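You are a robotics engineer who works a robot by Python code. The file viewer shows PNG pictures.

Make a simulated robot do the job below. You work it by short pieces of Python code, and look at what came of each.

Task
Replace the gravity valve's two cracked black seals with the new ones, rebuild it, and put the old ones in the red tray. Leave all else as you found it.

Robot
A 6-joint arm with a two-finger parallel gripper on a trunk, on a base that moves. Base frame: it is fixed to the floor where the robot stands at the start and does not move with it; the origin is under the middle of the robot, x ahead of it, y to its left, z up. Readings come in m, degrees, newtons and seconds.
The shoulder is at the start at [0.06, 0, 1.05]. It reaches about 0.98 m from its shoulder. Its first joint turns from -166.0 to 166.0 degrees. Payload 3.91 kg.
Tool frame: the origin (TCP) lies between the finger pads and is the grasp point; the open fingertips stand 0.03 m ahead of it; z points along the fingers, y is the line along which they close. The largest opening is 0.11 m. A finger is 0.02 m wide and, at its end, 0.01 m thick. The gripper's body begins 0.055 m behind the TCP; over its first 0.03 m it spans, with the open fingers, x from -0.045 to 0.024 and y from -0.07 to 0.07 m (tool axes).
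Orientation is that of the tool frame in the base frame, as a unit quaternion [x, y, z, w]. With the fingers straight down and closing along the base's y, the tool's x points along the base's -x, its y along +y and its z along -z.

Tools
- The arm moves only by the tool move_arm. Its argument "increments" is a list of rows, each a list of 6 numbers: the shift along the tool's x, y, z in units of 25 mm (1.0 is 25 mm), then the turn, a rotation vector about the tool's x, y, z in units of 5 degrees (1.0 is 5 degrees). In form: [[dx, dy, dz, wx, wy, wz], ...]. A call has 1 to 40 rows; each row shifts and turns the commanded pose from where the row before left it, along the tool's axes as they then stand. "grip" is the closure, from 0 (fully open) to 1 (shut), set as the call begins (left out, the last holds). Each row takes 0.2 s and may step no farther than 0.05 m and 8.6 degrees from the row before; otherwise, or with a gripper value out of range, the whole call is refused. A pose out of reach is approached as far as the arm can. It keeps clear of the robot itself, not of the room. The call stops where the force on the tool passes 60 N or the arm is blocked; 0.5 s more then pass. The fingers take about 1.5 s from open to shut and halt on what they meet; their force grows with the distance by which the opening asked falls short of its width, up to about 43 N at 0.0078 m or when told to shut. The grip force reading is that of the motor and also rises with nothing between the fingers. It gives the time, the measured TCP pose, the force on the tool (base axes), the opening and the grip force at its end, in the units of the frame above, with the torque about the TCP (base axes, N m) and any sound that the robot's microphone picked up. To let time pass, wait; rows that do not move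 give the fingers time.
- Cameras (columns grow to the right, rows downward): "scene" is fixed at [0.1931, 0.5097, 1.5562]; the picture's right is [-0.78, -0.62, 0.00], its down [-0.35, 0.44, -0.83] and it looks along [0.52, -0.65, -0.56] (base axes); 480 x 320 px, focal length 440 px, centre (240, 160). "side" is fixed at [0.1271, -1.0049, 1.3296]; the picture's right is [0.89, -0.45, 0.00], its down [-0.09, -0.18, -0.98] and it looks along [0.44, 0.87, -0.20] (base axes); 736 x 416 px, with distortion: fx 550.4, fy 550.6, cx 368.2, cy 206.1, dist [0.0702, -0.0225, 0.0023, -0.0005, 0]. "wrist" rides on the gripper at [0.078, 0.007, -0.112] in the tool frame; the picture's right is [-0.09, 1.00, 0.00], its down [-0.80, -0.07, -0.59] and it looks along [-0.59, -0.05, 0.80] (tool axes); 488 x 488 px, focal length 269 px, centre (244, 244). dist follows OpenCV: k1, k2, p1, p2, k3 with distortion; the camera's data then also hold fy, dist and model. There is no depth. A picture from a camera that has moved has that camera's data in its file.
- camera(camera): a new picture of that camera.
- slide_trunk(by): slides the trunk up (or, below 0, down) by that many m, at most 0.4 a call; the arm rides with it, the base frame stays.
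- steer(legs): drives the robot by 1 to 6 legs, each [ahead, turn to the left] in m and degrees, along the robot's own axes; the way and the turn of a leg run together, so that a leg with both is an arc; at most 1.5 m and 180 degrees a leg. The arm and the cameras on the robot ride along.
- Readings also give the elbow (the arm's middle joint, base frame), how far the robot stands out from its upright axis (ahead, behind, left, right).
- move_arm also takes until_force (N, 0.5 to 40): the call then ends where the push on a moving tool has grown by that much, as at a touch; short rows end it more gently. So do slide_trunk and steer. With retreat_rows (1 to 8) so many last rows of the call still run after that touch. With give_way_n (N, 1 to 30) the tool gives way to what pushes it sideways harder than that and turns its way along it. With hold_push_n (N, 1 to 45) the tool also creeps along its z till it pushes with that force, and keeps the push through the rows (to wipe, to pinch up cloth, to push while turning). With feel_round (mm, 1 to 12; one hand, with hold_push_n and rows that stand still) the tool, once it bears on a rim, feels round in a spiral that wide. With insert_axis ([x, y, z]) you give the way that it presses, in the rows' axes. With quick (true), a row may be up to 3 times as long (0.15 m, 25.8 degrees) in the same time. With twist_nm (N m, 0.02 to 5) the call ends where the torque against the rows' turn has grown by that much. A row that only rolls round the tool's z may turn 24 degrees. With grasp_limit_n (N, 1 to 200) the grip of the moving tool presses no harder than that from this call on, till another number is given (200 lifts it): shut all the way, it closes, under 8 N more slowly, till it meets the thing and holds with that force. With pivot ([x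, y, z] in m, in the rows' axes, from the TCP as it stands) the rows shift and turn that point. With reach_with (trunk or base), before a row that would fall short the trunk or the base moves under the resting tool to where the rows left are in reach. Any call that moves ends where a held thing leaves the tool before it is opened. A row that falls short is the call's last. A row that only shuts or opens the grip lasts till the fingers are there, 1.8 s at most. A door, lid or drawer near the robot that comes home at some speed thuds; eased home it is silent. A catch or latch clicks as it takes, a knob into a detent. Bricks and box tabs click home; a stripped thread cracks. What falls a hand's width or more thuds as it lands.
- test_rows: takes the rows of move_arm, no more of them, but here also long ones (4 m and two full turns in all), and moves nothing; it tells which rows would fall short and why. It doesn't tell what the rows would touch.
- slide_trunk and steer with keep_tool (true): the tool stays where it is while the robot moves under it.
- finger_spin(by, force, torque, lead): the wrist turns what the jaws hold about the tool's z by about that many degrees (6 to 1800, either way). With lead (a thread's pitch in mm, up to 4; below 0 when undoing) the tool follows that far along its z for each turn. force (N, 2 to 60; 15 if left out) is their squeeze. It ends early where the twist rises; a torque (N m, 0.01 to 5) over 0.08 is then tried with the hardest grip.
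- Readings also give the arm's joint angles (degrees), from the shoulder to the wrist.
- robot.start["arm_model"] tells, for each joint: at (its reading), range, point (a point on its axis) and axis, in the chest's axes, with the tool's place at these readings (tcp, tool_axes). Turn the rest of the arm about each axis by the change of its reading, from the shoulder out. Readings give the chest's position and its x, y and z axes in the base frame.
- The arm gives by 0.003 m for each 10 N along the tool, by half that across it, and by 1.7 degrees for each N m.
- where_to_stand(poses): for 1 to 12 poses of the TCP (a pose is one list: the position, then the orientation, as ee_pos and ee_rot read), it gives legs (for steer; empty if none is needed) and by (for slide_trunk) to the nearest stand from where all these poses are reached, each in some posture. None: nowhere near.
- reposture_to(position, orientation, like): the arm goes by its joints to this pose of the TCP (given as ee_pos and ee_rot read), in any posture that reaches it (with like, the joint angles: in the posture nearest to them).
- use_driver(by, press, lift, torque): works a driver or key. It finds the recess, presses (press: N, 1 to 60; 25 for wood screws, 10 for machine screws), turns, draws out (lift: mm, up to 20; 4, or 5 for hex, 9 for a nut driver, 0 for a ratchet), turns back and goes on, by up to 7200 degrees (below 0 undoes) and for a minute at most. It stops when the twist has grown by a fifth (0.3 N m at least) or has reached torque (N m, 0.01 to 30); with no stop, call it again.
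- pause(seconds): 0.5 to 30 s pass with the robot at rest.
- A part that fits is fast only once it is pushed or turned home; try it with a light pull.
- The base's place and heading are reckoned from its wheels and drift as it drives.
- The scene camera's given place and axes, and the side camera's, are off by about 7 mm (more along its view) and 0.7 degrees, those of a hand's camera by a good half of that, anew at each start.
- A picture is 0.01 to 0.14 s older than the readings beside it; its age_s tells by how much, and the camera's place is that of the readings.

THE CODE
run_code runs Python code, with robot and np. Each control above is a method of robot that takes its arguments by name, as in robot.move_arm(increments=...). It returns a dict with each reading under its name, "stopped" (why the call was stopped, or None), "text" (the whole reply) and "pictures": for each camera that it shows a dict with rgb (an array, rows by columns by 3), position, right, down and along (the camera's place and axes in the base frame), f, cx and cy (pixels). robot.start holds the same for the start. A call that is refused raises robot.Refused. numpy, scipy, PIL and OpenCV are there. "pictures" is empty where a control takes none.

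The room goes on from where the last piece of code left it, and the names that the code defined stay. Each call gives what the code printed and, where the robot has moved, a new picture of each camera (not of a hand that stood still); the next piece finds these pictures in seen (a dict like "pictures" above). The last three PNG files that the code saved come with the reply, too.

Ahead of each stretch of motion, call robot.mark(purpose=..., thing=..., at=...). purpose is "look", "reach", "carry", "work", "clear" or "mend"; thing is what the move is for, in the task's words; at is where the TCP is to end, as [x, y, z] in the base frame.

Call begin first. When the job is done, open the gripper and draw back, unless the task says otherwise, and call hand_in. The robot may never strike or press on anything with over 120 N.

Request:
begin()

```text
The code runs in /workdir/runs/start0.
time_s: 0.0
ee_pos: [0.3851, -0.1724, 1.2276]
ee_rot: [0.0, 1.0, 0.001, 0.0]
wrist_force: [-0.5, 0.4, -0.1]
torque: [0.01, -0.01, 0.0]
opening: 0.11
grip_force: 0.0
joint angles: [27.9, -6.0, 0.0, 104.8, 0.0, 81.2, -27.9]
elbow: [0.0574, 0.005, 1.4512]
trunk travel left (down, up): [-0.475, 0.135]
robot x, y, heading: [-0.0006, 0.0009, 0.0]
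stands out: [0.437, 0.26, 0.263, 0.263]
chest position: [-0.0001, -0.0002, 1.0505]
chest axes: [[1.0, 0.0, 0.0], [0.0, 1.0, 0.0], [0.0, 0.0, 1.0]]
at 0 s; pictures: scene, wrist, side
```

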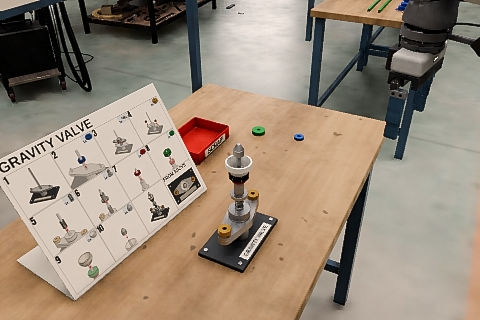

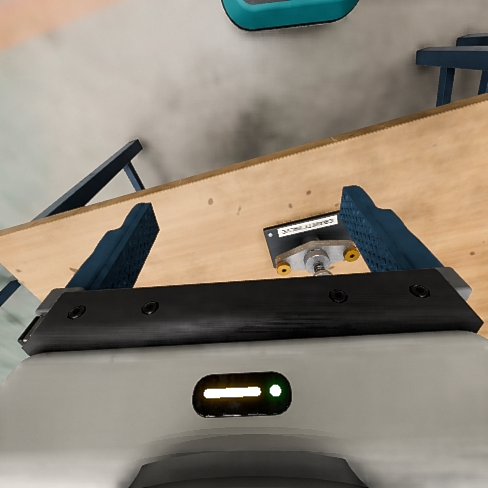

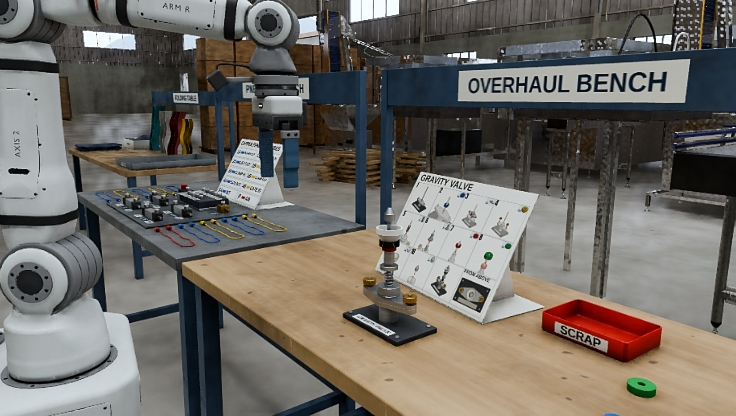

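```python
from PIL import Image
import cv2, json
print(robot.start.keys())
for k,p in robot.start['pictures'].items():
    print(k,{a:(b if a!='rgb' else b.shape) for a,b in p.items()})
print(robot.start['arm_model'])
def crop(p,box,s,name):
    im=Image.fromarray(p['rgb']).crop(box); im=im.resize((int(im.width*s),int(im.height*s)),Image.LANCZOS); im.save(name)
P0=robot.start['pictures']
crop(P0['scene'],(0,70,220,310),5,'a.png')
crop(P0['scene'],(180,110,320,280),6,'b.png')
crop(P0['side'],(330,160,550,360),5,'c.png')
```

```text
dict_keys(['stopped', 'text', 'time_s', 'ee_pos', 'ee_rot', 'wrist_force', 'torque', 'opening', 'grip_force', 'joint angles', 'elbow', 'trunk travel left (down, up)', 'robot x, y, heading', 'stands out', 'chest position', 'chest axes', 'pictures', 'arm_model'])
scene {'position': array([0.1931, 0.5097, 1.5562]), 'right': array([-0.784 , -0.6208,  0.    ]), 'down': array([-0.3455,  0.4363, -0.8309]), 'along': array([ 0.5158, -0.6514, -0.5565]), 'f': 439.6, 'cx': 240.0, 'cy': 160.0, 'age_s': 0.061, 'rgb': (320, 480, 3)}
wrist {'position': array([ 0.3065, -0.1656,  1.3398]), 'right': array([ 8.800e-02,  9.962e-01, -6.000e-04]), 'down': array([ 0.8016, -0.0704,  0.5937]), 'along': array([ 0.5913, -0.0526, -0.8047]), 'f': 269.2, 'cx': 244.0, 'cy': 244.0, 'age_s': 0.026, 'rgb': (488, 488, 3)}
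side {'position': array([ 0.1271, -1.0049,  1.3296]), 'right': array([ 0.8922, -0.4517,  0.    ]), 'down': array([-0.0896, -0.177 , -0.9801]), 'along': array([ 0.4427,  0.8744, -0.1983]), 'f': 550.4, 'cx': 368.2, 'cy': 206.1, 'fy': 550.6, 'dist': array([ 0.0702, -0.0225,  0.0023, -0.0005,  0.    ]), 'model': 'radial', 'age_s': 0.06, 'rgb': (416, 736, 3)}
{'at': [27.9, -5.95, 0.0, 104.78, -0.02, 81.18, -27.91], 'range': [[-164.0, 164.0], [-84.0, 118.0], [0.0, 0.0], [2.0, 147.0], [-164.0, 164.0], [-115.0, 115.0], [-172.0, 172.0]], 'point': [[0.06, 0.0, -0.1598], [0.06, 0.0, 0.0002], [0.049, 0.0058, 0.1195], [0.0565, 0.0018, 0.4019], [0.165, -0.0557, 0.4211], [0.3848, -0.172, 0.3825], [0.3847, -0.172, 0.3125]], 'axis': [[0.0, 0.0, -1.0], [0.4679, 0.8838, 0.0], [0.0, 0.0, 0.0], [0.4679, 0.8838, 0.0], [0.8733, -0.4624, -0.1535], [0.4679, 0.8838, -0.0004], [-0.0003, -0.0003, -1.0]], 'slides': [False, False, False, False, False, False, False], 'tcp': [0.3847, -0.172, 0.1775], 'tool_axes': [[-1.0, -0.0003, 0.0003], [-0.0003, 1.0, -0.0003], [-0.0003, -0.0003, -1.0]]}
at 0 s; pictures: a.png, b.png, c.png
```

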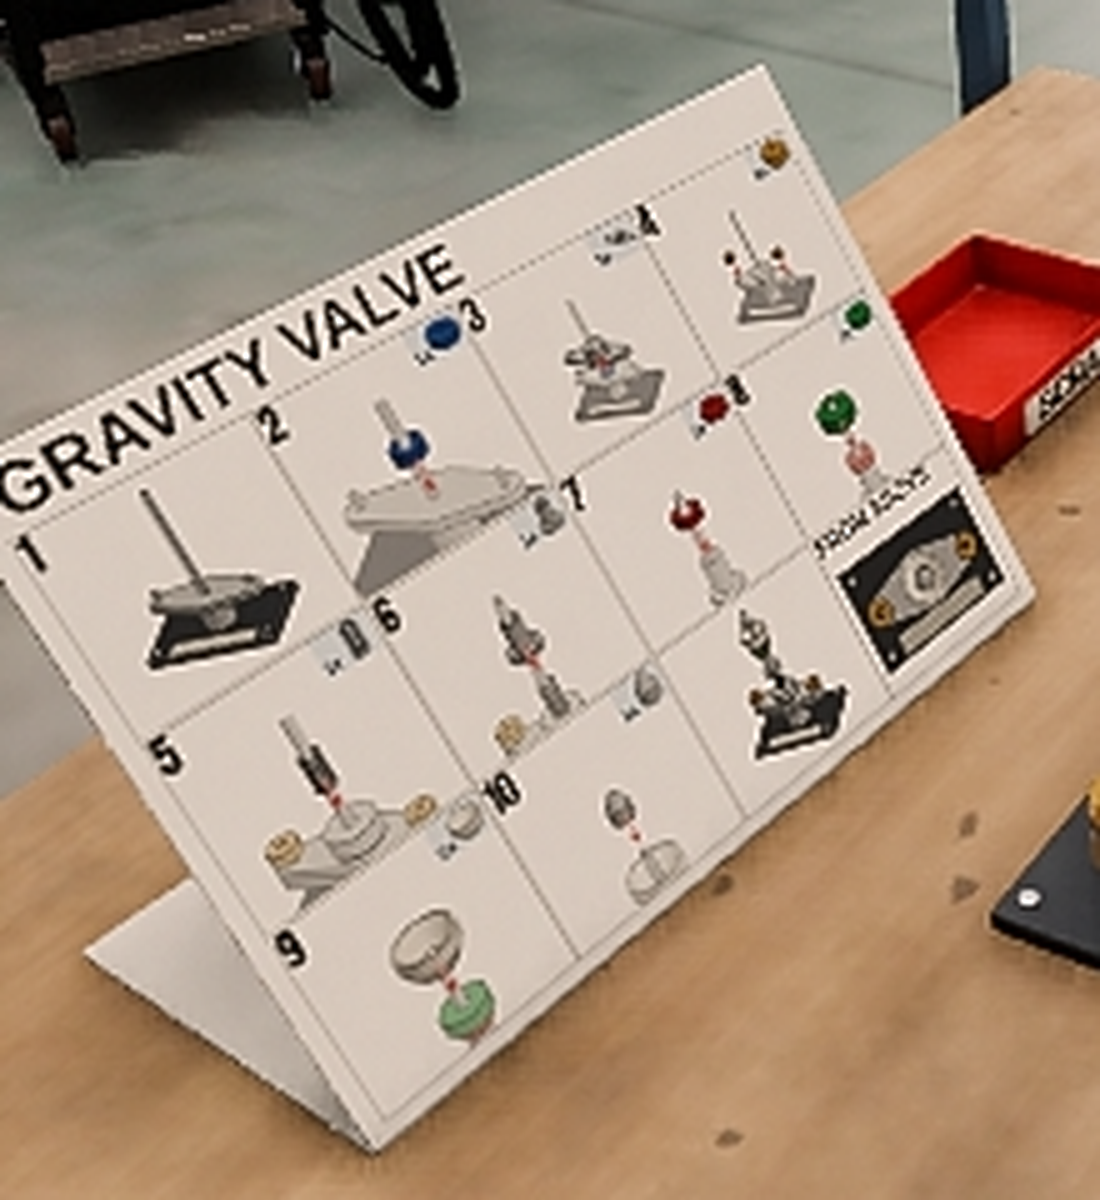

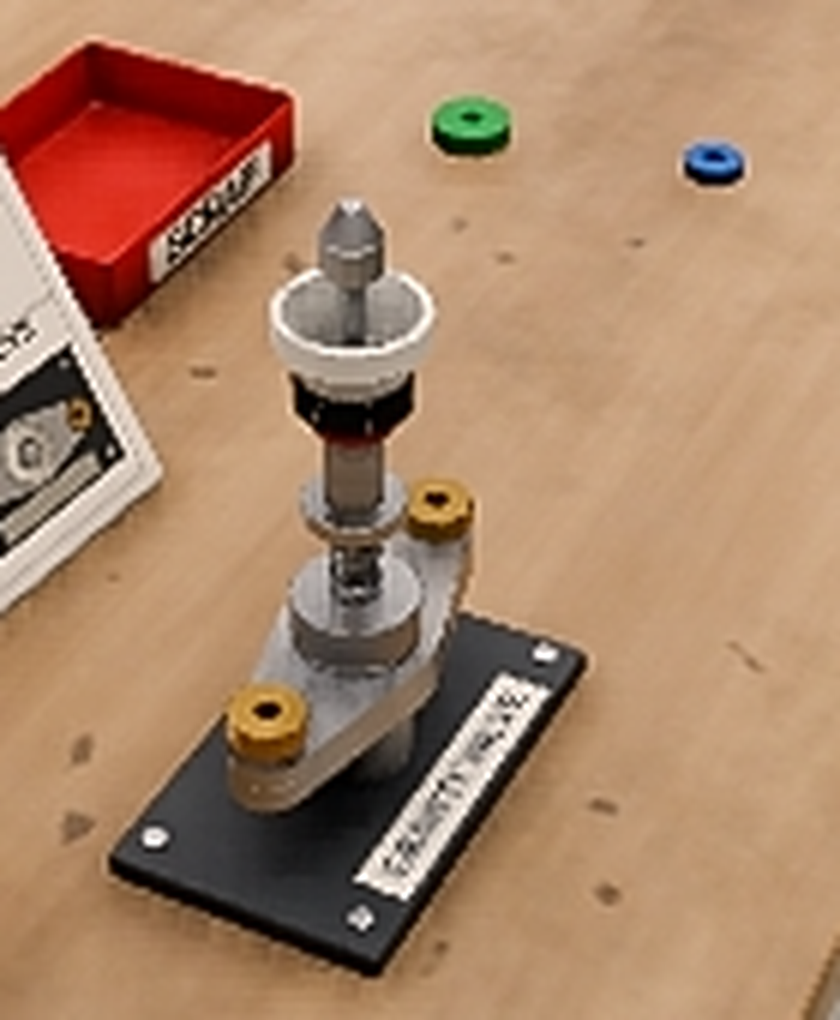

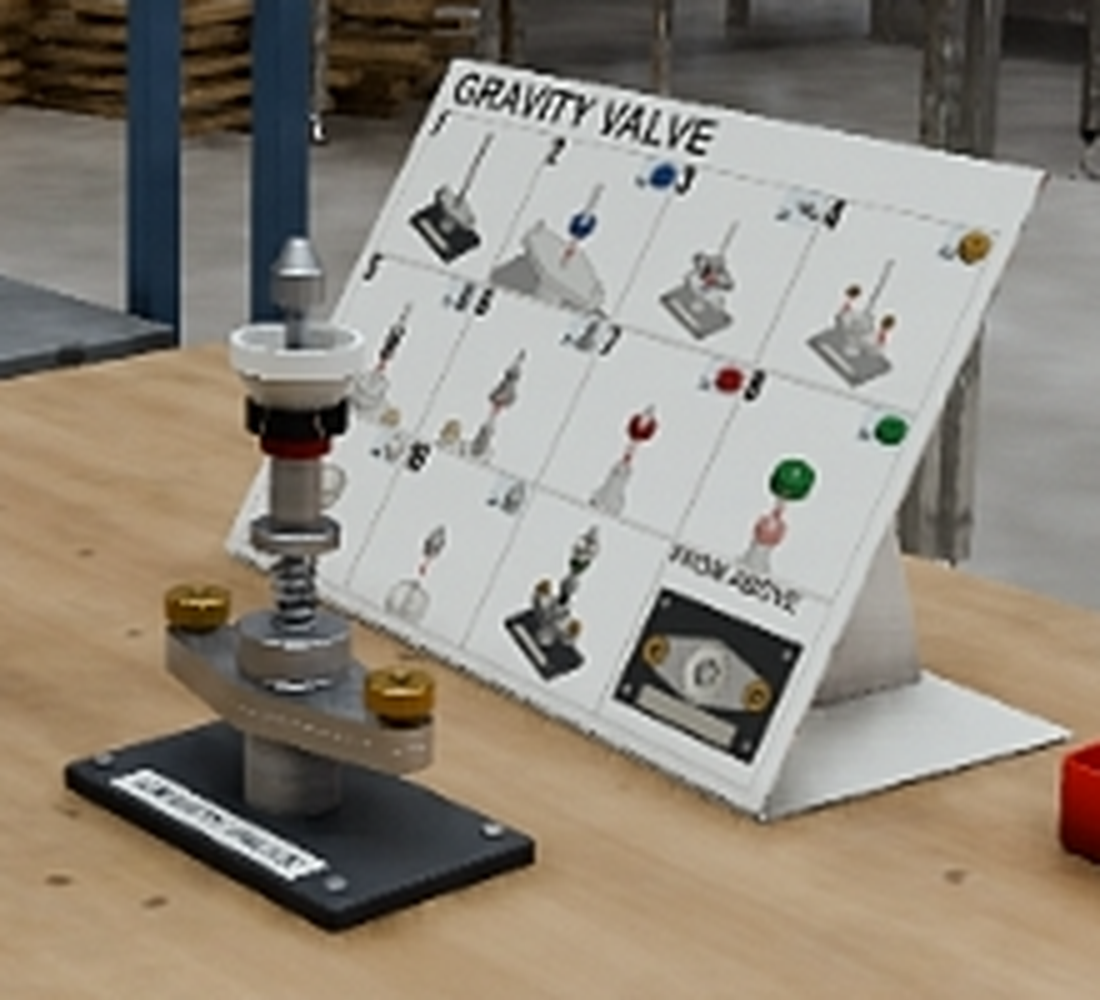

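```python
from scipy.spatial.transform import Rotation as Rot
def ray(p,u,v):
    if 'dist' in p:
        K=np.array([[p['f'],0,p['cx']],[0,p.get('fy',p['f']),p['cy']],[0,0,1]])
        x,y=cv2.undistortPoints(np.array([[[u,v]]],float),K,np.array(p['dist']))[0,0]
    else:
        x,y=(u-p['cx'])/p['f'],(v-p['cy'])/p['f']
    d=x*np.array(p['right'])+y*np.array(p['down'])+np.array(p['along'])
    return np.array(p['position'],float),d/np.linalg.norm(d)
def proj(p,X):
    X=np.atleast_2d(X)-p['position']
    c=np.stack([X@p['right'],X@p['down'],X@p['along']],1)
    if 'dist' in p:
        K=np.array([[p['f'],0,p['cx']],[0,p.get('fy',p['f']),p['cy']],[0,0,1]])
        return cv2.projectPoints(c,np.zeros(3),np.zeros(3),K,np.array(p['dist']))[0][:,0]
    return np.stack([p['cx']+p['f']*c[:,0]/c[:,2],p['cy']+p['f']*c[:,1]/c[:,2]],1)
def tri(*obs):
    A=np.zeros((3,3));b=np.zeros(3);rs=[ray(*o) for o in obs]
    for o,d in rs:
        M=np.eye(3)-np.outer(d,d);A+=M;b+=M@o
    X=np.linalg.solve(A,b)
    return X,[np.linalg.norm(np.cross(X-o,d)) for o,d in rs]
def onz(p,u,v,z):
    o,d=ray(p,u,v);return o+d*(z-o[2])/d[2]
def avg(cam,n=8):
    ps=[robot.camera(camera=cam)['pictures'][cam] for _ in range(n)]
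    q=dict(ps[-1]);q['rgb']=np.mean([p['rgb'] for p in ps],0).round().astype(np.uint8)
    print(cam,'std',np.std([p['rgb'].astype(float) for p in ps],0).mean())
    return q
S0=avg('scene');D0=avg('side');W0=avg('wrist',3)
from PIL import ImageDraw
def zoom(p,box,s,name,pts=None,grid=10):
    im=Image.fromarray(p['rgb']).crop(box); im=im.resize((int(im.width*s),int(im.height*s)),Image.BICUBIC)
    d=ImageDraw.Draw(im)
    if grid:
        for u in range((box[0]//grid+1)*grid,box[2],grid):
            d.line([((u-box[0])*s,0),((u-box[0])*s,8)],fill=(255,255,0)); d.text(((u-box[0])*s-8,10),str(u),fill=(255,255,0))
        for v in range((box[1]//grid+1)*grid,box[3],grid):
            d.line([(0,(v-box[1])*s),(8,(v-box[1])*s)],fill=(255,255,0)); d.text((10,(v-box[1])*s-5),str(v),fill=(255,255,0))
    if pts is not None:
        for u,v in pts:
            x,y=(u-box[0])*s,(v-box[1])*s; d.ellipse([x-1.5,y-1.5,x+1.5,y+1.5],fill=(0,255,255))
    im.save(name);return im
zoom(D0,(335,195,445,355),7,'a.png')
zoom(S0,(190,135,290,280),8,'b.png')
zoom(W0,(250,195,380,290),8,'c.png')
```

```text
scene std 0.7046532583738819
side std 0.6962691632799626
wrist std 1.5381385902762112
at 0 s; pictures: a.png, b.png, c.png
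```

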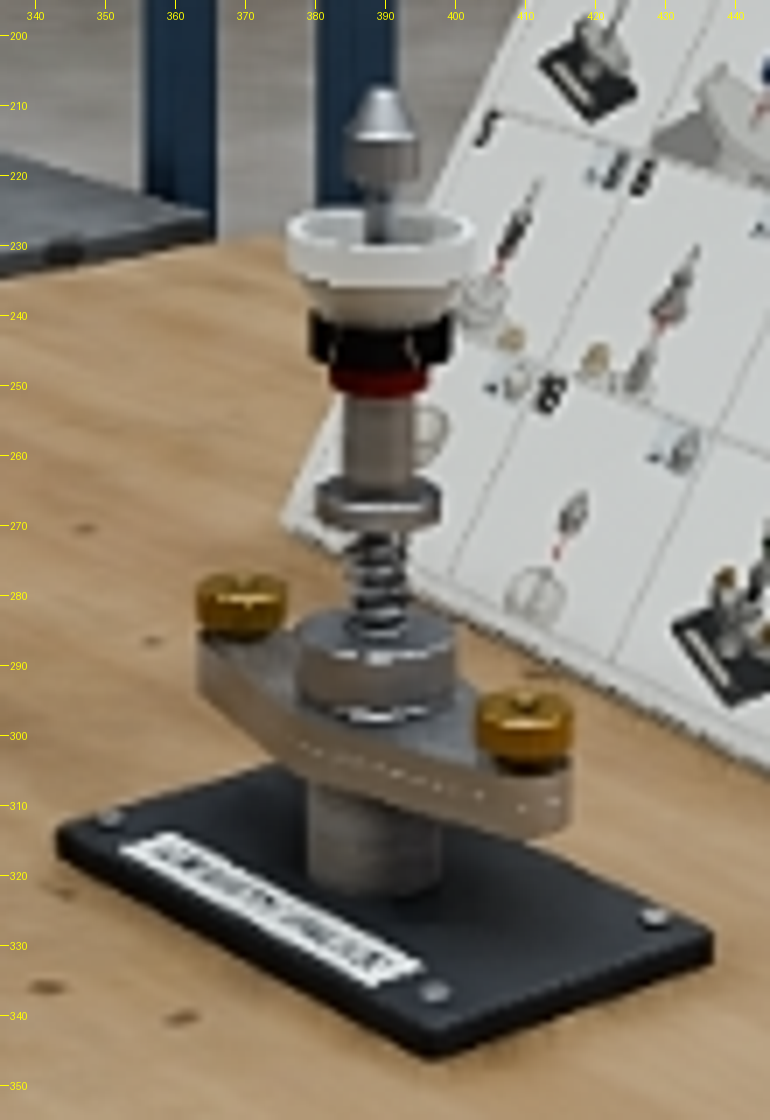

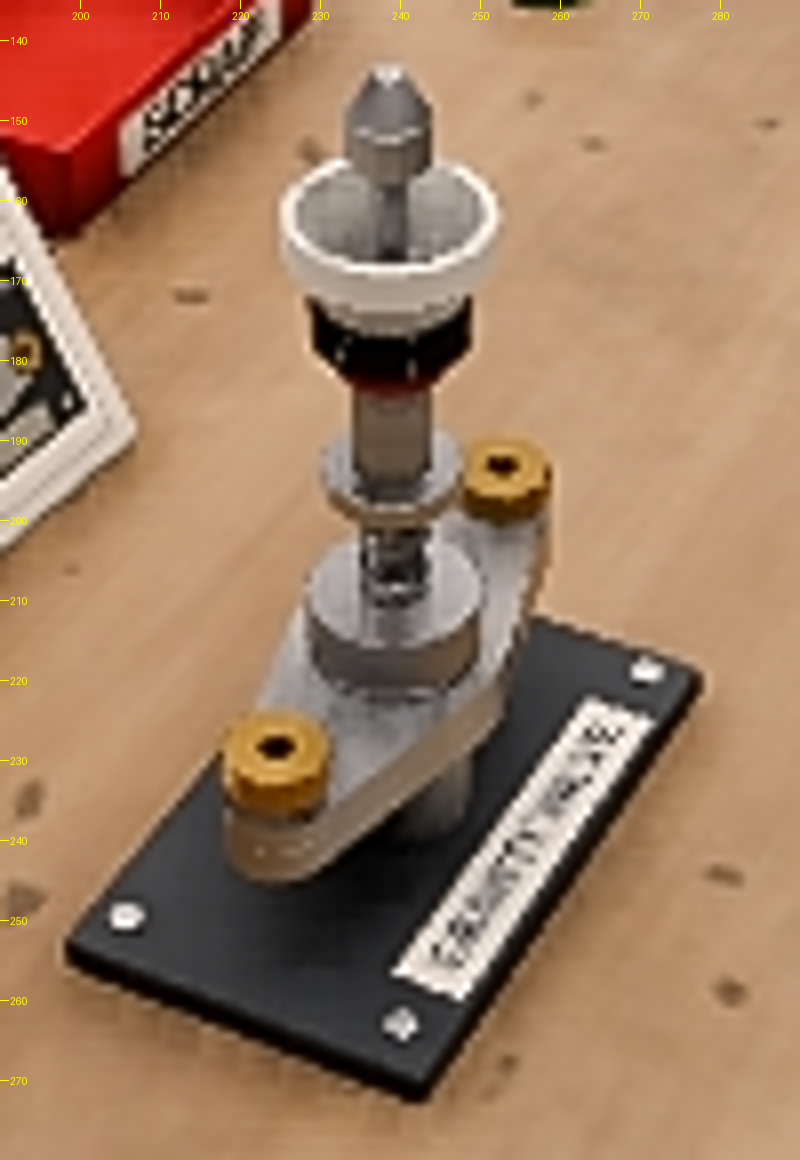

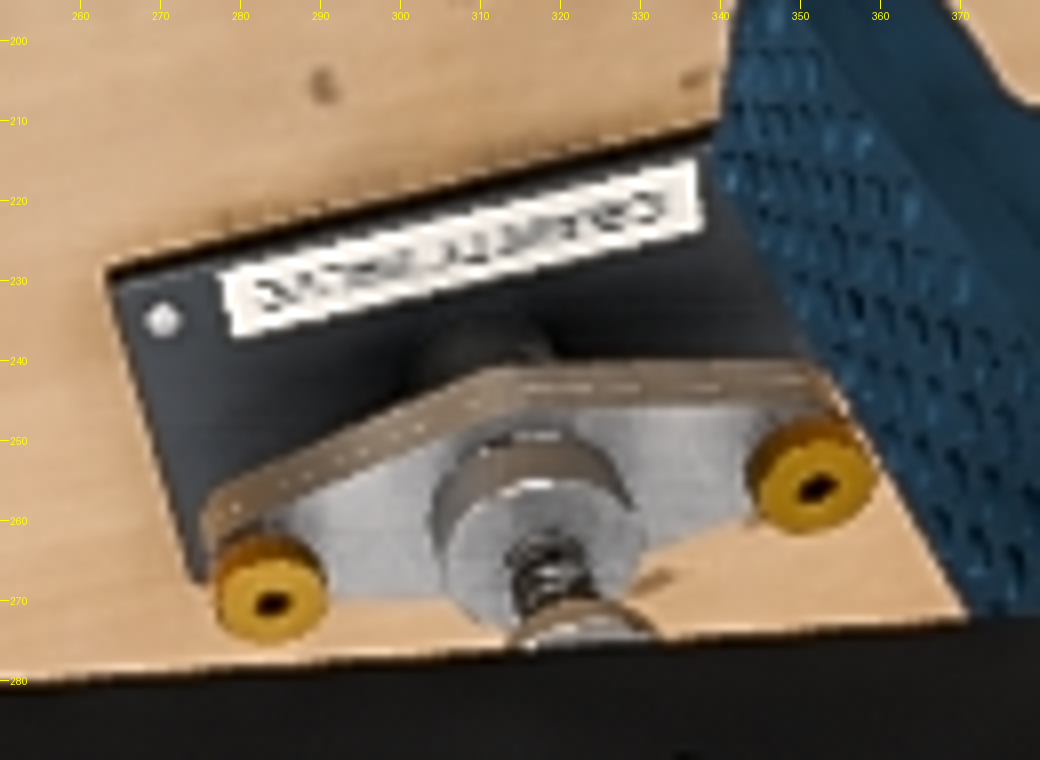

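```python
np.set_printoptions(precision=4,suppress=True,linewidth=150)
pts={'nutL':[(S0,224.6,228.3),(D0,369.5,278.3),(W0,352.2,255.8)],
'nutR':[(S0,252.7,193.2),(D0,409.9,295),(W0,284.1,270.4)],
'tip':[(S0,238.5,144),(D0,389.5,207.7)],
'scrFL':[(S0,240,263),(D0,350.7,311.8)],
'scrFR':[(S0,270.8,218.7),(D0,397,336.7),(W0,270.2,235)],
'cornerFR':[(S0,277.6,219.5),(D0,397,341.7),(W0,263.5,230)],
'cup':[(S0,238.7,161.5),(D0,389.3,227.5)],
}
for k,o in pts.items():
    X,e=tri(*o);print(k,X,np.array(e))
    if len(o)==3: print('   ',tri(*o[:2]))
zoom(S0,(170,100,320,175),7,'a.png')
zoom(D0,(520,285,680,416),6,'b.png')
zoom(D0,(235,90,335,200),8,'c.png')
```

```text
nutL [0.6385 0.0058 0.9427] [0.0061 0.0032 0.0051]
    (array([0.6373, 0.0026, 0.9404]), [np.float64(0.0036925420109633483), np.float64(0.0036925420109633154)])
nutR [ 0.663  -0.1217  0.9434] [0.0064 0.0029 0.0054]
    (array([ 0.6613, -0.1252,  0.9415]), [np.float64(0.0037084952035833143), np.float64(0.00370849520358336)])
tip [ 0.6506 -0.0619  1.1062] [0.0025 0.0025]
scrFL [0.594  0.0068 0.8712] [0.0038 0.0038]
scrFR [ 0.6242 -0.1421  0.8734] [0.0061 0.0021 0.006 ]
    (array([ 0.6218, -0.1453,  0.8717]), [np.float64(0.0029451620151750334), np.float64(0.0029451620151749857)])
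cornerFR [ 0.6146 -0.1552  0.8688] [0.0074 0.0035 0.0051]
    (array([ 0.6126, -0.1583,  0.8675]), [np.float64(0.0049676412524765345), np.float64(0.004967641252476547)])
cup [ 0.6503 -0.0617  1.0654] [0.0027 0.0027]
at 0 s; pictures: a.png, b.png, c.png
```

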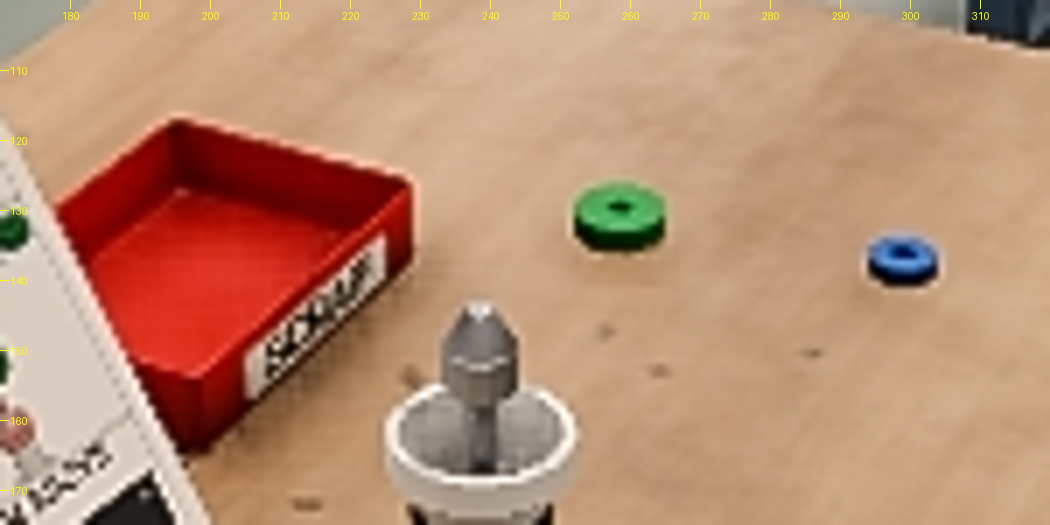

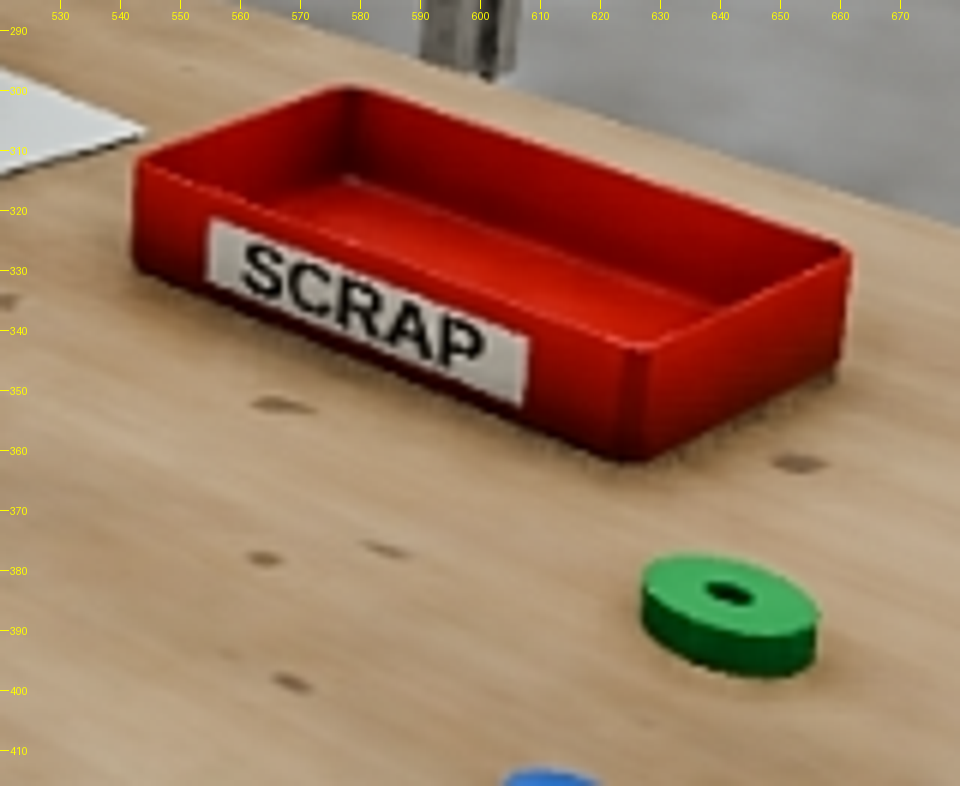

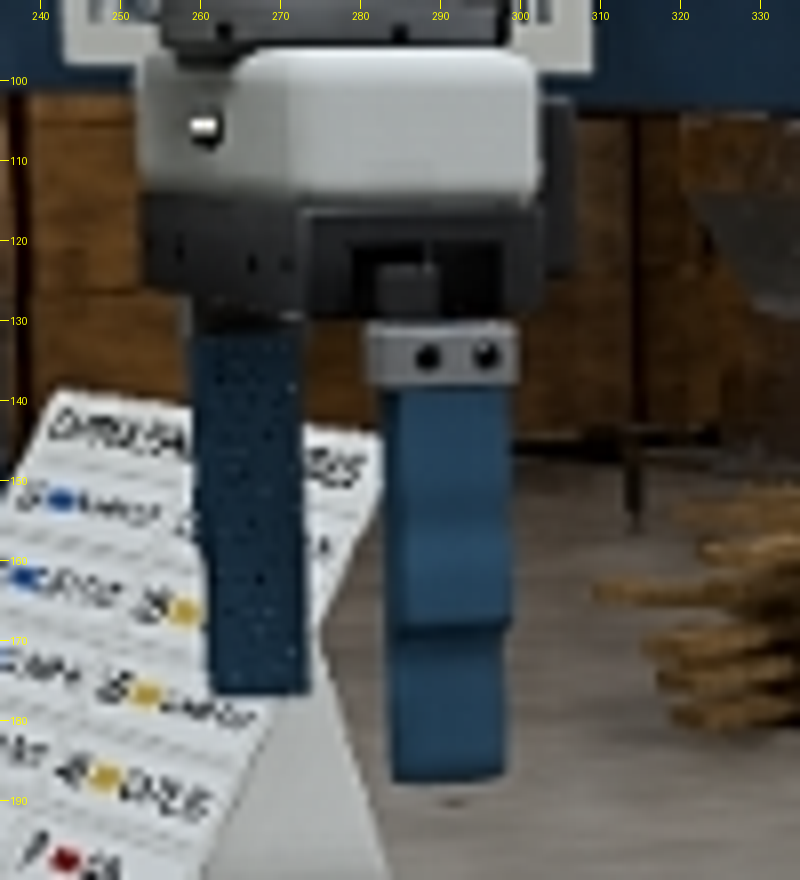

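```python
# card corners
def rect(p,c,name,W=1500,H=1100):
    M=cv2.getPerspectiveTransform(np.float32(c),np.float32([[0,0],[W,0],[W,H],[0,H]]))
    Image.fromarray(cv2.warpPerspective(p['rgb'],M,(W,H),flags=cv2.INTER_CUBIC)).save(name)
rect(D0,[(420,171.5),(539,194),(482,323),(374.5,269)],'a.png')
rect(S0,[(-10,163),(152.5,82.5),(206.5,189),(74.5,300)],'b.png')
pts={'green':[(S0,258.5,129.4),(D0,641.4,383.8)],
'trayNL':[(S0,197,153),(D0,543,311.5)],
'trayNR':[(S0,229,126),(D0,626,343)],
'trayFR':[(S0,195.5,117),(D0,661.5,326.5)],
'trayNRb':[(S0,229,137),(D0,626,362)],
'cardTR':[(S0,152.7,83),(D0,539.5,194.5)],
'cardBR':[(S0,206.8,189.5),(D0,482.5,323.5)],
'cardBL':[(S0,75,300.5),(D0,375,269.5)],
}
for k,o in pts.items():
    X,e=tri(*o);print(k,X,np.array(e))
print('blue',onz(S0,299,135.8,0.87), onz(S0,258.5,129.4,0.872))
for uv in [(207,85),(385,122),(297,319),(0,198)]: print('table',onz(S0,*uv,0.862))
for uv in [(182,264),(328,416),(378,228),(735,337)]: print('table d',onz(D0,*uv,0.862))
print('cardTL',ray(D0,420,172))
print(proj(D0,[[0.3851,-0.1724+0.055,1.1976],[0.3851,-0.1724-0.055,1.1976]]),proj(S0,[[0.3851,-0.1724+0.055,1.1976],[0.3851,-0.1724-0.055,1.1976]]))
zoom(S0,(370,30,460,130),9,'c.png')
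```

```text
green [ 0.8911 -0.4643  0.8712] [0.0013 0.0013]
trayNL [ 0.9217 -0.2178  0.8962] [0.0015 0.0015]
trayNR [ 0.9479 -0.3888  0.8968] [0.0012 0.0012]
trayFR [ 1.0686 -0.3684  0.8966] [0.0015 0.0015]
trayNRb [ 0.9499 -0.3893  0.859 ] [0.0032 0.0032]
cardTR [ 0.9747 -0.1355  1.1192] [0.0016 0.0016]
cardBR [ 0.8252 -0.1474  0.8597] [0.0033 0.0033]
cardBL [0.7912 0.2718 0.8593] [0.0039 0.0039]
blue [ 0.7703 -0.5097  0.87  ] [ 0.8885 -0.4616  0.872 ]
table [ 1.2536 -0.6272  0.862 ]
table [ 0.6043 -0.7706  0.862 ]
table [0.4273 0.0447 0.862 ]
table [1.2029 0.2061 0.862 ]
table d [0.3364 0.5645 0.862 ]
table d [ 0.4111 -0.3123  0.862 ]
table d [1.0238 0.6886 0.862 ]
table d [ 1.2308 -0.4081  0.862 ]
cardTL (array([ 0.1271, -1.0049,  1.3296]), array([ 0.5289,  0.8376, -0.1367]))
[[265.4086 175.5299]
 [286.8644 185.0442]] [[388.4481 133.9014]
 [413.3376 109.2108]]
at 0 s; pictures: a.png, b.png, c.png
```

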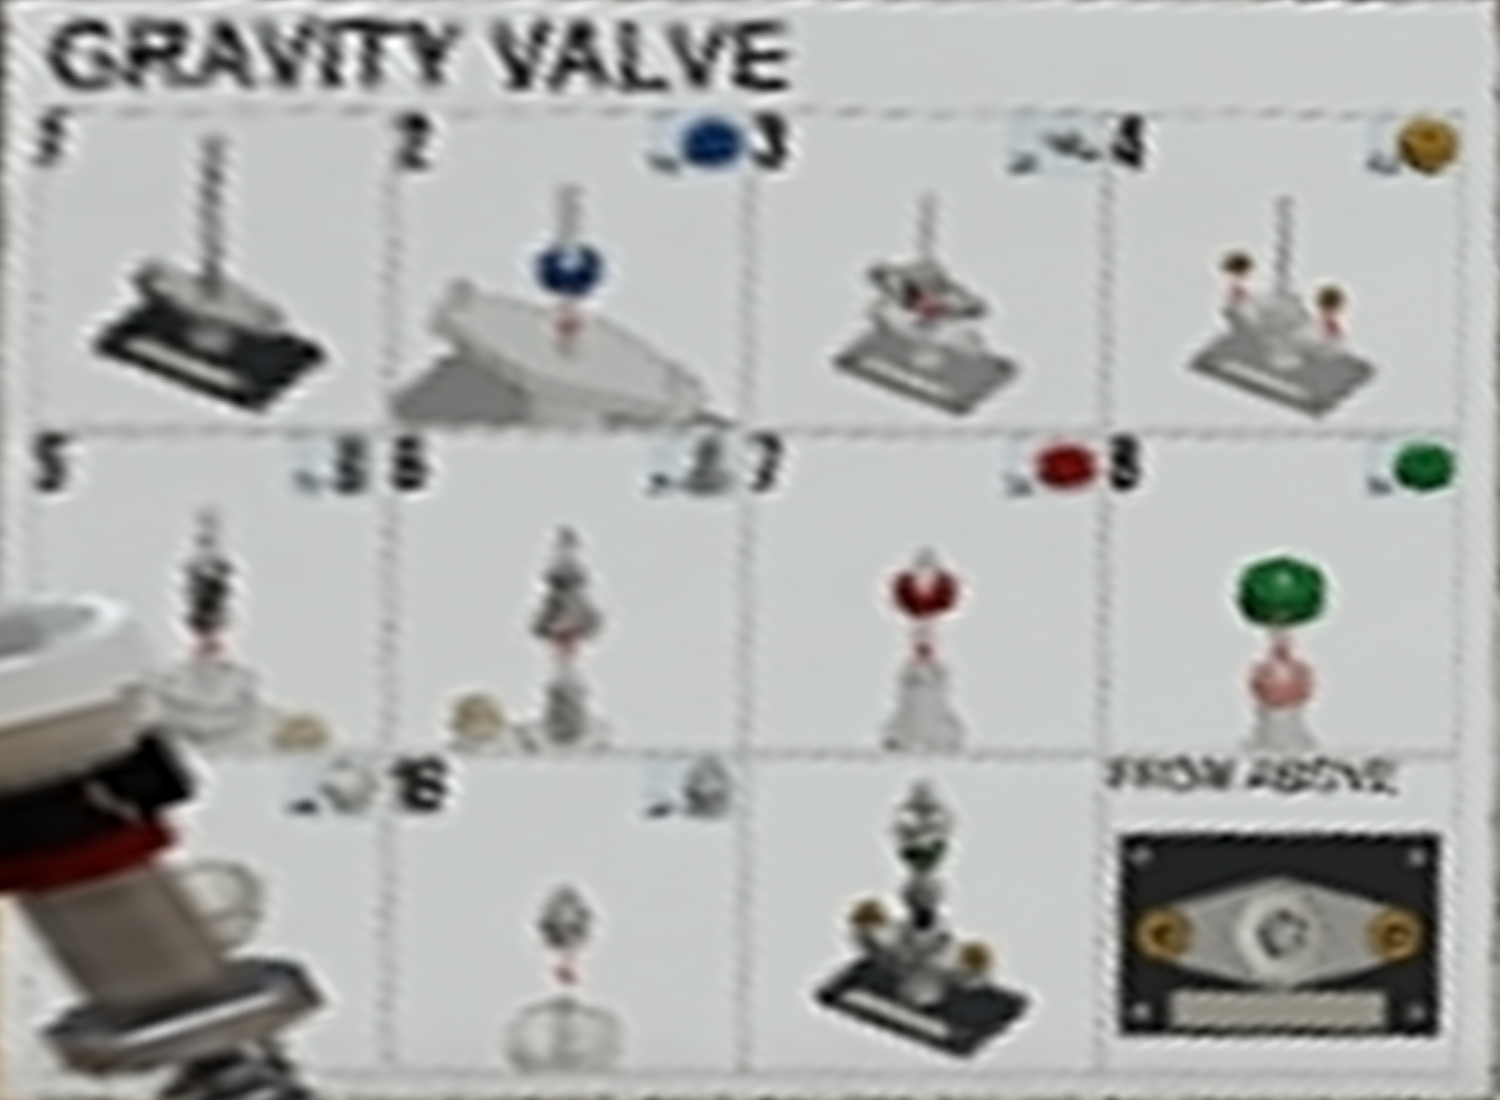

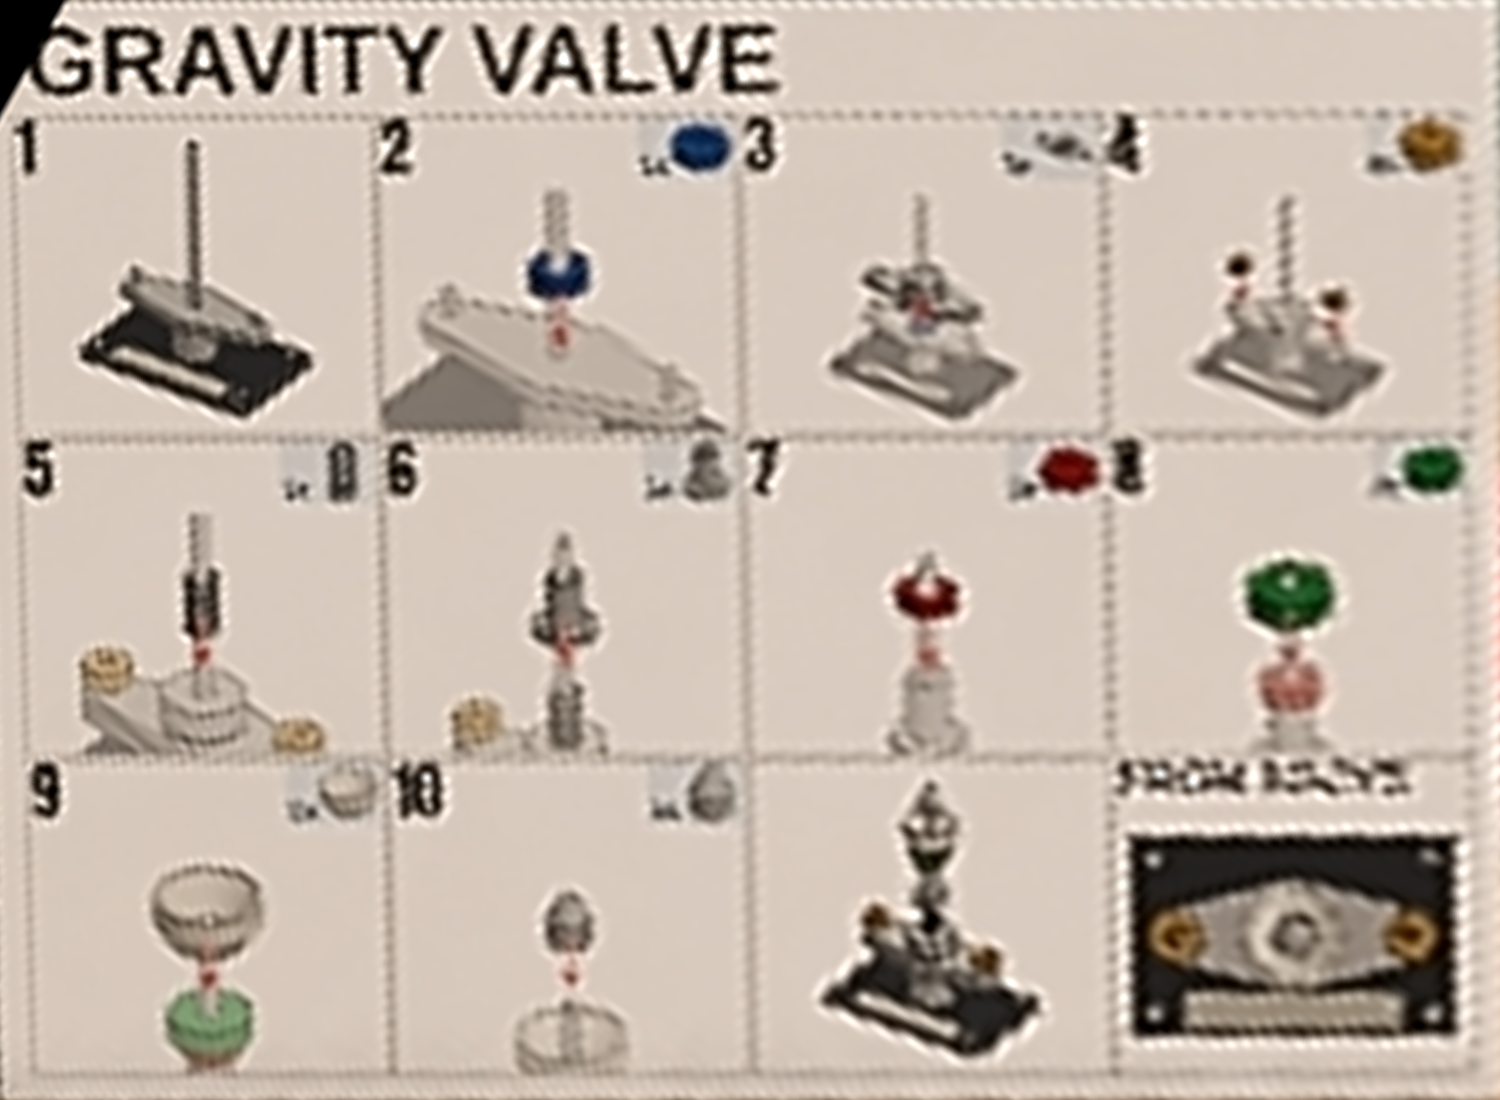

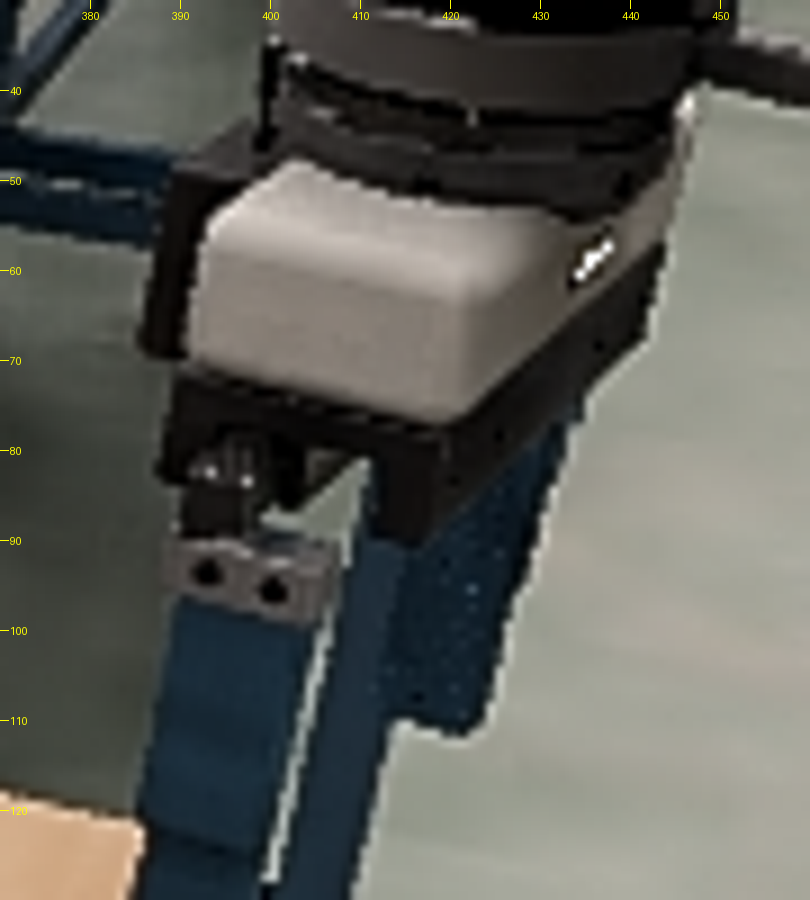

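```python
AM=robot.start['arm_model']
AT=np.array(AM['at']);PT=np.array(AM['point']);AX=np.array(AM['axis']);RG=np.array(AM['range'])
TA=np.array(AM['tool_axes']).T
def fk(q,links=False):
    R=np.eye(3);t=np.zeros(3);L=[]
    for i in range(7):
        L.append(R@PT[i]+t)
        if i==2: continue
        a=AX[i]/np.linalg.norm(AX[i]);Ri=Rot.from_rotvec(a*np.radians(q[i]-AT[i])).as_matrix()
        t=t+R@(PT[i]-Ri@PT[i]);R=R@Ri
    if links: return L
    return R@np.array(AM['tcp'])+t,R@TA
from scipy.optimize import least_squares
IDX=[0,1,3,4,5,6]
def ik(p,R,q0,chest):
    def f(x):
        q=np.zeros(7);q[IDX]=x;a,B=fk(q)
        return np.r_[(a+chest-p)*5,Rot.from_matrix(B@R.T).as_rotvec()]
    r=least_squares(f,np.array(q0,float)[IDX]);q=np.zeros(7);q[IDX]=r.x
    return q,np.abs(r.fun).max()
def ori(tilt,az,top=False):
    t,a=np.radians([tilt,az]);h=np.array([np.cos(a),np.sin(a),0])
    z=h*np.sin(t)+np.array([0,0,-np.cos(t)]);y=np.array([-np.sin(a),np.cos(a),0])
    if top:y=-y
    return np.stack([np.cross(y,z),y,z],1)
V=np.array([0.650,-0.060])
for top,tilt in((False,45),(True,55)):
  for ch in ([0.09,0,1.05],[0.09,0,0.85]):
    print('top',top,'chest',ch)
    q=np.array([0,0,0,120,60,40,-60+(180 if top else 0)]) 
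    for nm,g,az in [('vlow',[*V,0.925],30),('vtop',[*V,1.12],30),('park',[0.62,-0.25,0.866],30),('blue',[0.77,-0.51,0.866],-10),('green',[0.89,-0.463,0.866],-15),('tray',[0.97,-0.29,0.875],-5)]:
        R=ori(tilt,az,top);q,e=ik(np.array(g)-0.02*R[:,2],R,q,np.array(ch));print('  ',nm,q.round(0),round(e,4))
zoom(D0,(190,0,330,130),7,'a.png')
zoom(D0,(0,200,260,416),4,'b.png')
for uv in [(222,0),(228,18),(245,30),(290,27),(335,21),(352,12),(360,0)]: print(onz(W0,*uv,0.25),onz(W0,*uv,0.1))
```

```text
top False chest [0.09, 0, 1.05]
   vlow [  21.   24.    0.  131.  100.   34. -143.] 0.0
   vtop [ 21.   3.   0. 120.  57.  41. -91.] 0.0
   park [  45.   38.    0.  117.   79.   44. -143.] 0.0
   blue [ 46.  58.   0.  71.  66.  27. -91.] 0.0
   green [ 36.  67.   0.  53.  41.  22. -54.] 0.0
   tray [ 23.  65.   0.  55.  38.  20. -49.] 0.0
top False chest [0.09, 0, 0.85]
   vlow [ 21.   2.   0. 120.  57.  41. -90.] 0.0
   vtop [ 21.  -3.   0.  95.  38.  62. -61.] 0.0
   park [  45.   17.    0.  111.   57.   55. -111.] 0.0
   blue [ 46.  44.   0.  65.  41.  40. -61.] 0.0
   green [ 36.  55.   0.  44.  23.  40. -33.] 0.0
   tray [ 23.  54.   0.  45.  20.  39. -28.] 0.0
top True chest [0.09, 0, 1.05]
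   vlow [ 24.  27.   0. 134. 112.  45.  22.] 0.0
   vtop [ 24.   3.   0. 125.  77.  43.  69.] 0.0
   park [ 48.  41.   0. 117.  87.  53.  26.] 0.0
   blue [47. 58.  0. 77. 96. 30. 59.] 0.0
   green [36. 65.  0. 61. 88. 17. 79.] 0.0
   tray [23. 63.  0. 64. 92. 15. 77.] 0.0
top True chest [0.09, 0, 0.85]
   vlow [ 24.   3.   0. 125.  76.  43.  70.] 0.0
   vtop [ 24.  -5.   0. 102.  52.  57. 107.] 0.0
   park [ 48.  19.   0. 114.  69.  59.  57.] 0.0
   blue [47. 43.  0. 73. 64. 34. 96.] 0.0
   green [ 36.  51.   0.  57.  44.  26. 127.] 0.0
   tray [ 23.  50.   0.  58.  40.  24. 132.] 0.0
[ 0.1909 -0.2226  0.25  ] [ 0.175  -0.2304  0.1   ]
[ 0.2338 -0.2097  0.25  ] [ 0.2238 -0.2157  0.1   ]
[ 0.2676 -0.1596  0.25  ] [ 0.2622 -0.1587  0.1   ]
[ 0.2727 -0.0175  0.25  ] [0.268  0.0029 0.1   ]
[0.2704 0.1222 0.25  ] [0.2654 0.1618 0.1   ]
[0.2533 0.1719 0.25  ] [0.246  0.2184 0.1   ]
[0.2275 0.1918 0.25  ] [0.2166 0.241  0.1   ]
at 0 s; pictures: a.png, b.png
```

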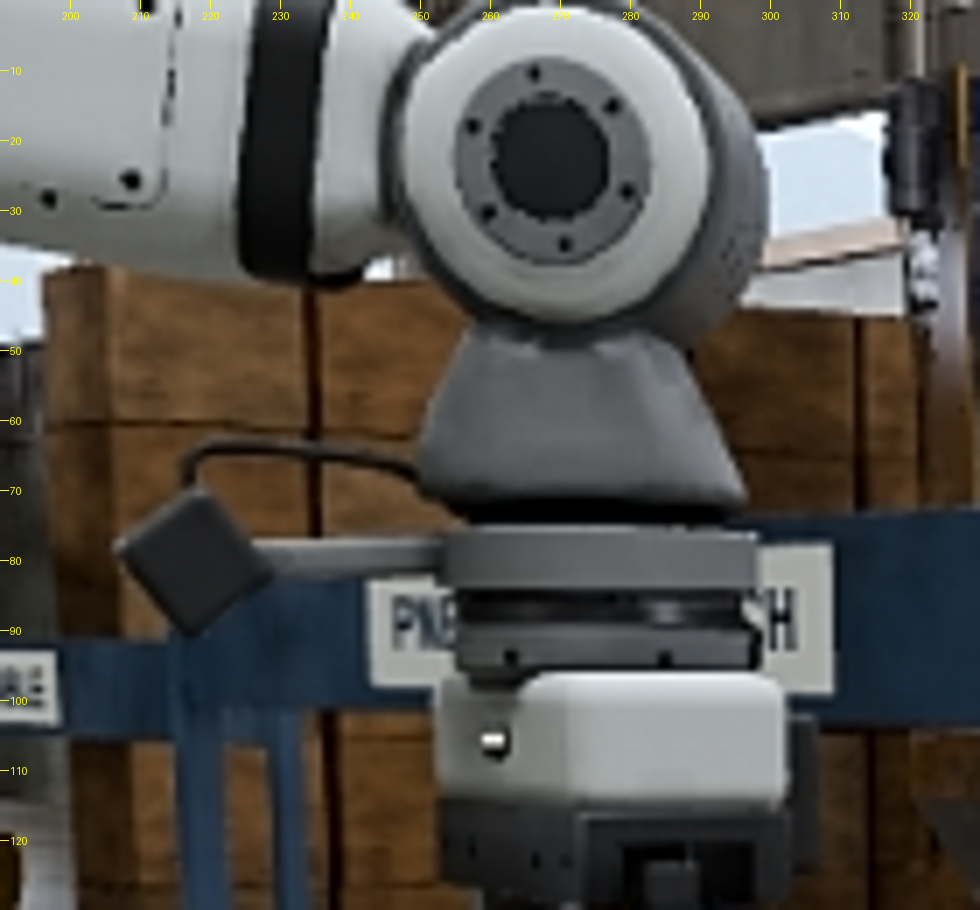

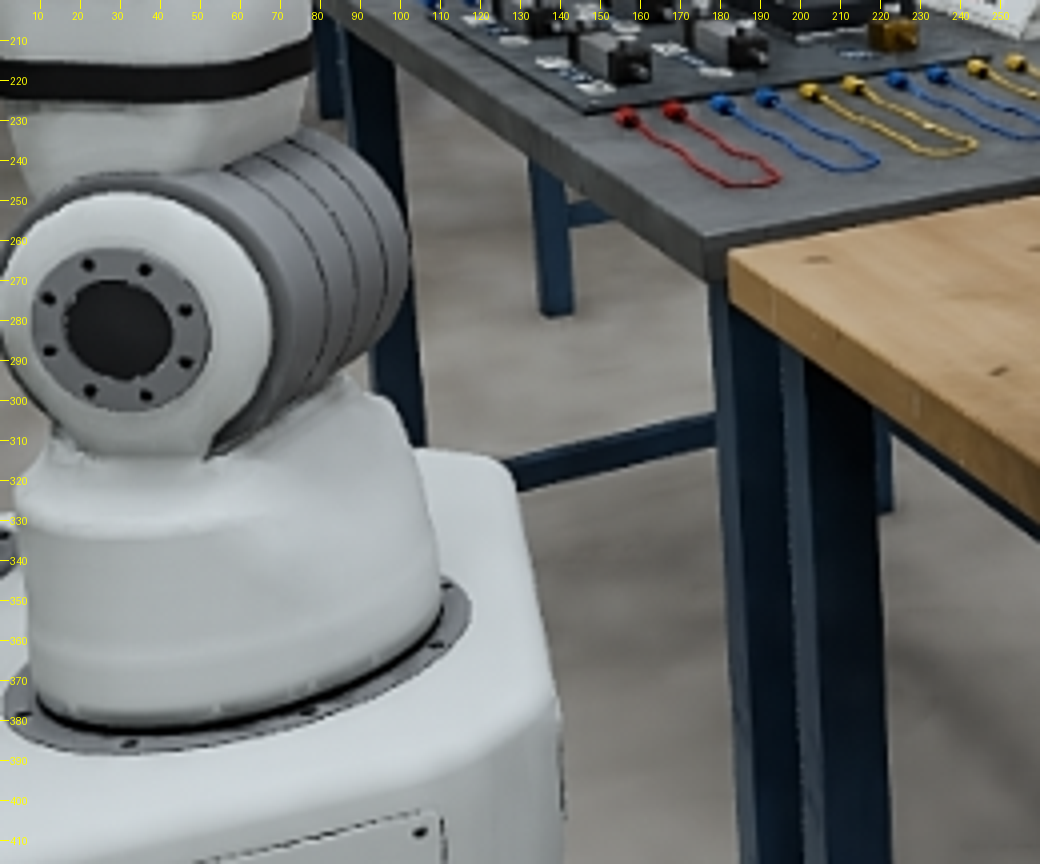

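```python
LOG=[]
def pose(r): return np.array(r['ee_pos'],float),Rot.from_quat(r['ee_rot']).as_matrix()
robot.mark(purpose='reach',thing="gravity valve",at=[0.465,-0.172,1.228])
r=robot.steer(legs=[[0.08,0]])
print(r['text']); LOG.append(r)
print(r['pictures'].keys())
```

```text
time_s: 1.4
ee_pos: [0.4652, -0.1716, 1.2278]
ee_rot: [0.0, 1.0, 0.001, -0.001]
wrist_force: [0.9, 0.6, 0.6]
torque: [0.0, 0.02, 0.0]
opening: 0.11
grip_force: 0.0
joint angles: [27.9, -5.9, 0.0, 104.8, 0.0, 81.2, -27.9]
elbow: [0.136, 0.0019, 1.4539]
trunk travel left (down, up): [-0.475, 0.135]
robot x, y, heading: [0.0781, 0.0049, -0.0]
stands out: [0.439, 0.26, 0.263, 0.263]
chest position: [0.0806, 0.0, 1.0505]
chest axes: [[1.0, -0.0004, -0.0009], [0.0004, 1.0, 0.0], [0.0009, 0.0, 1.0]]
dict_keys([])
at 1 s; pictures: scene, wrist, side
```

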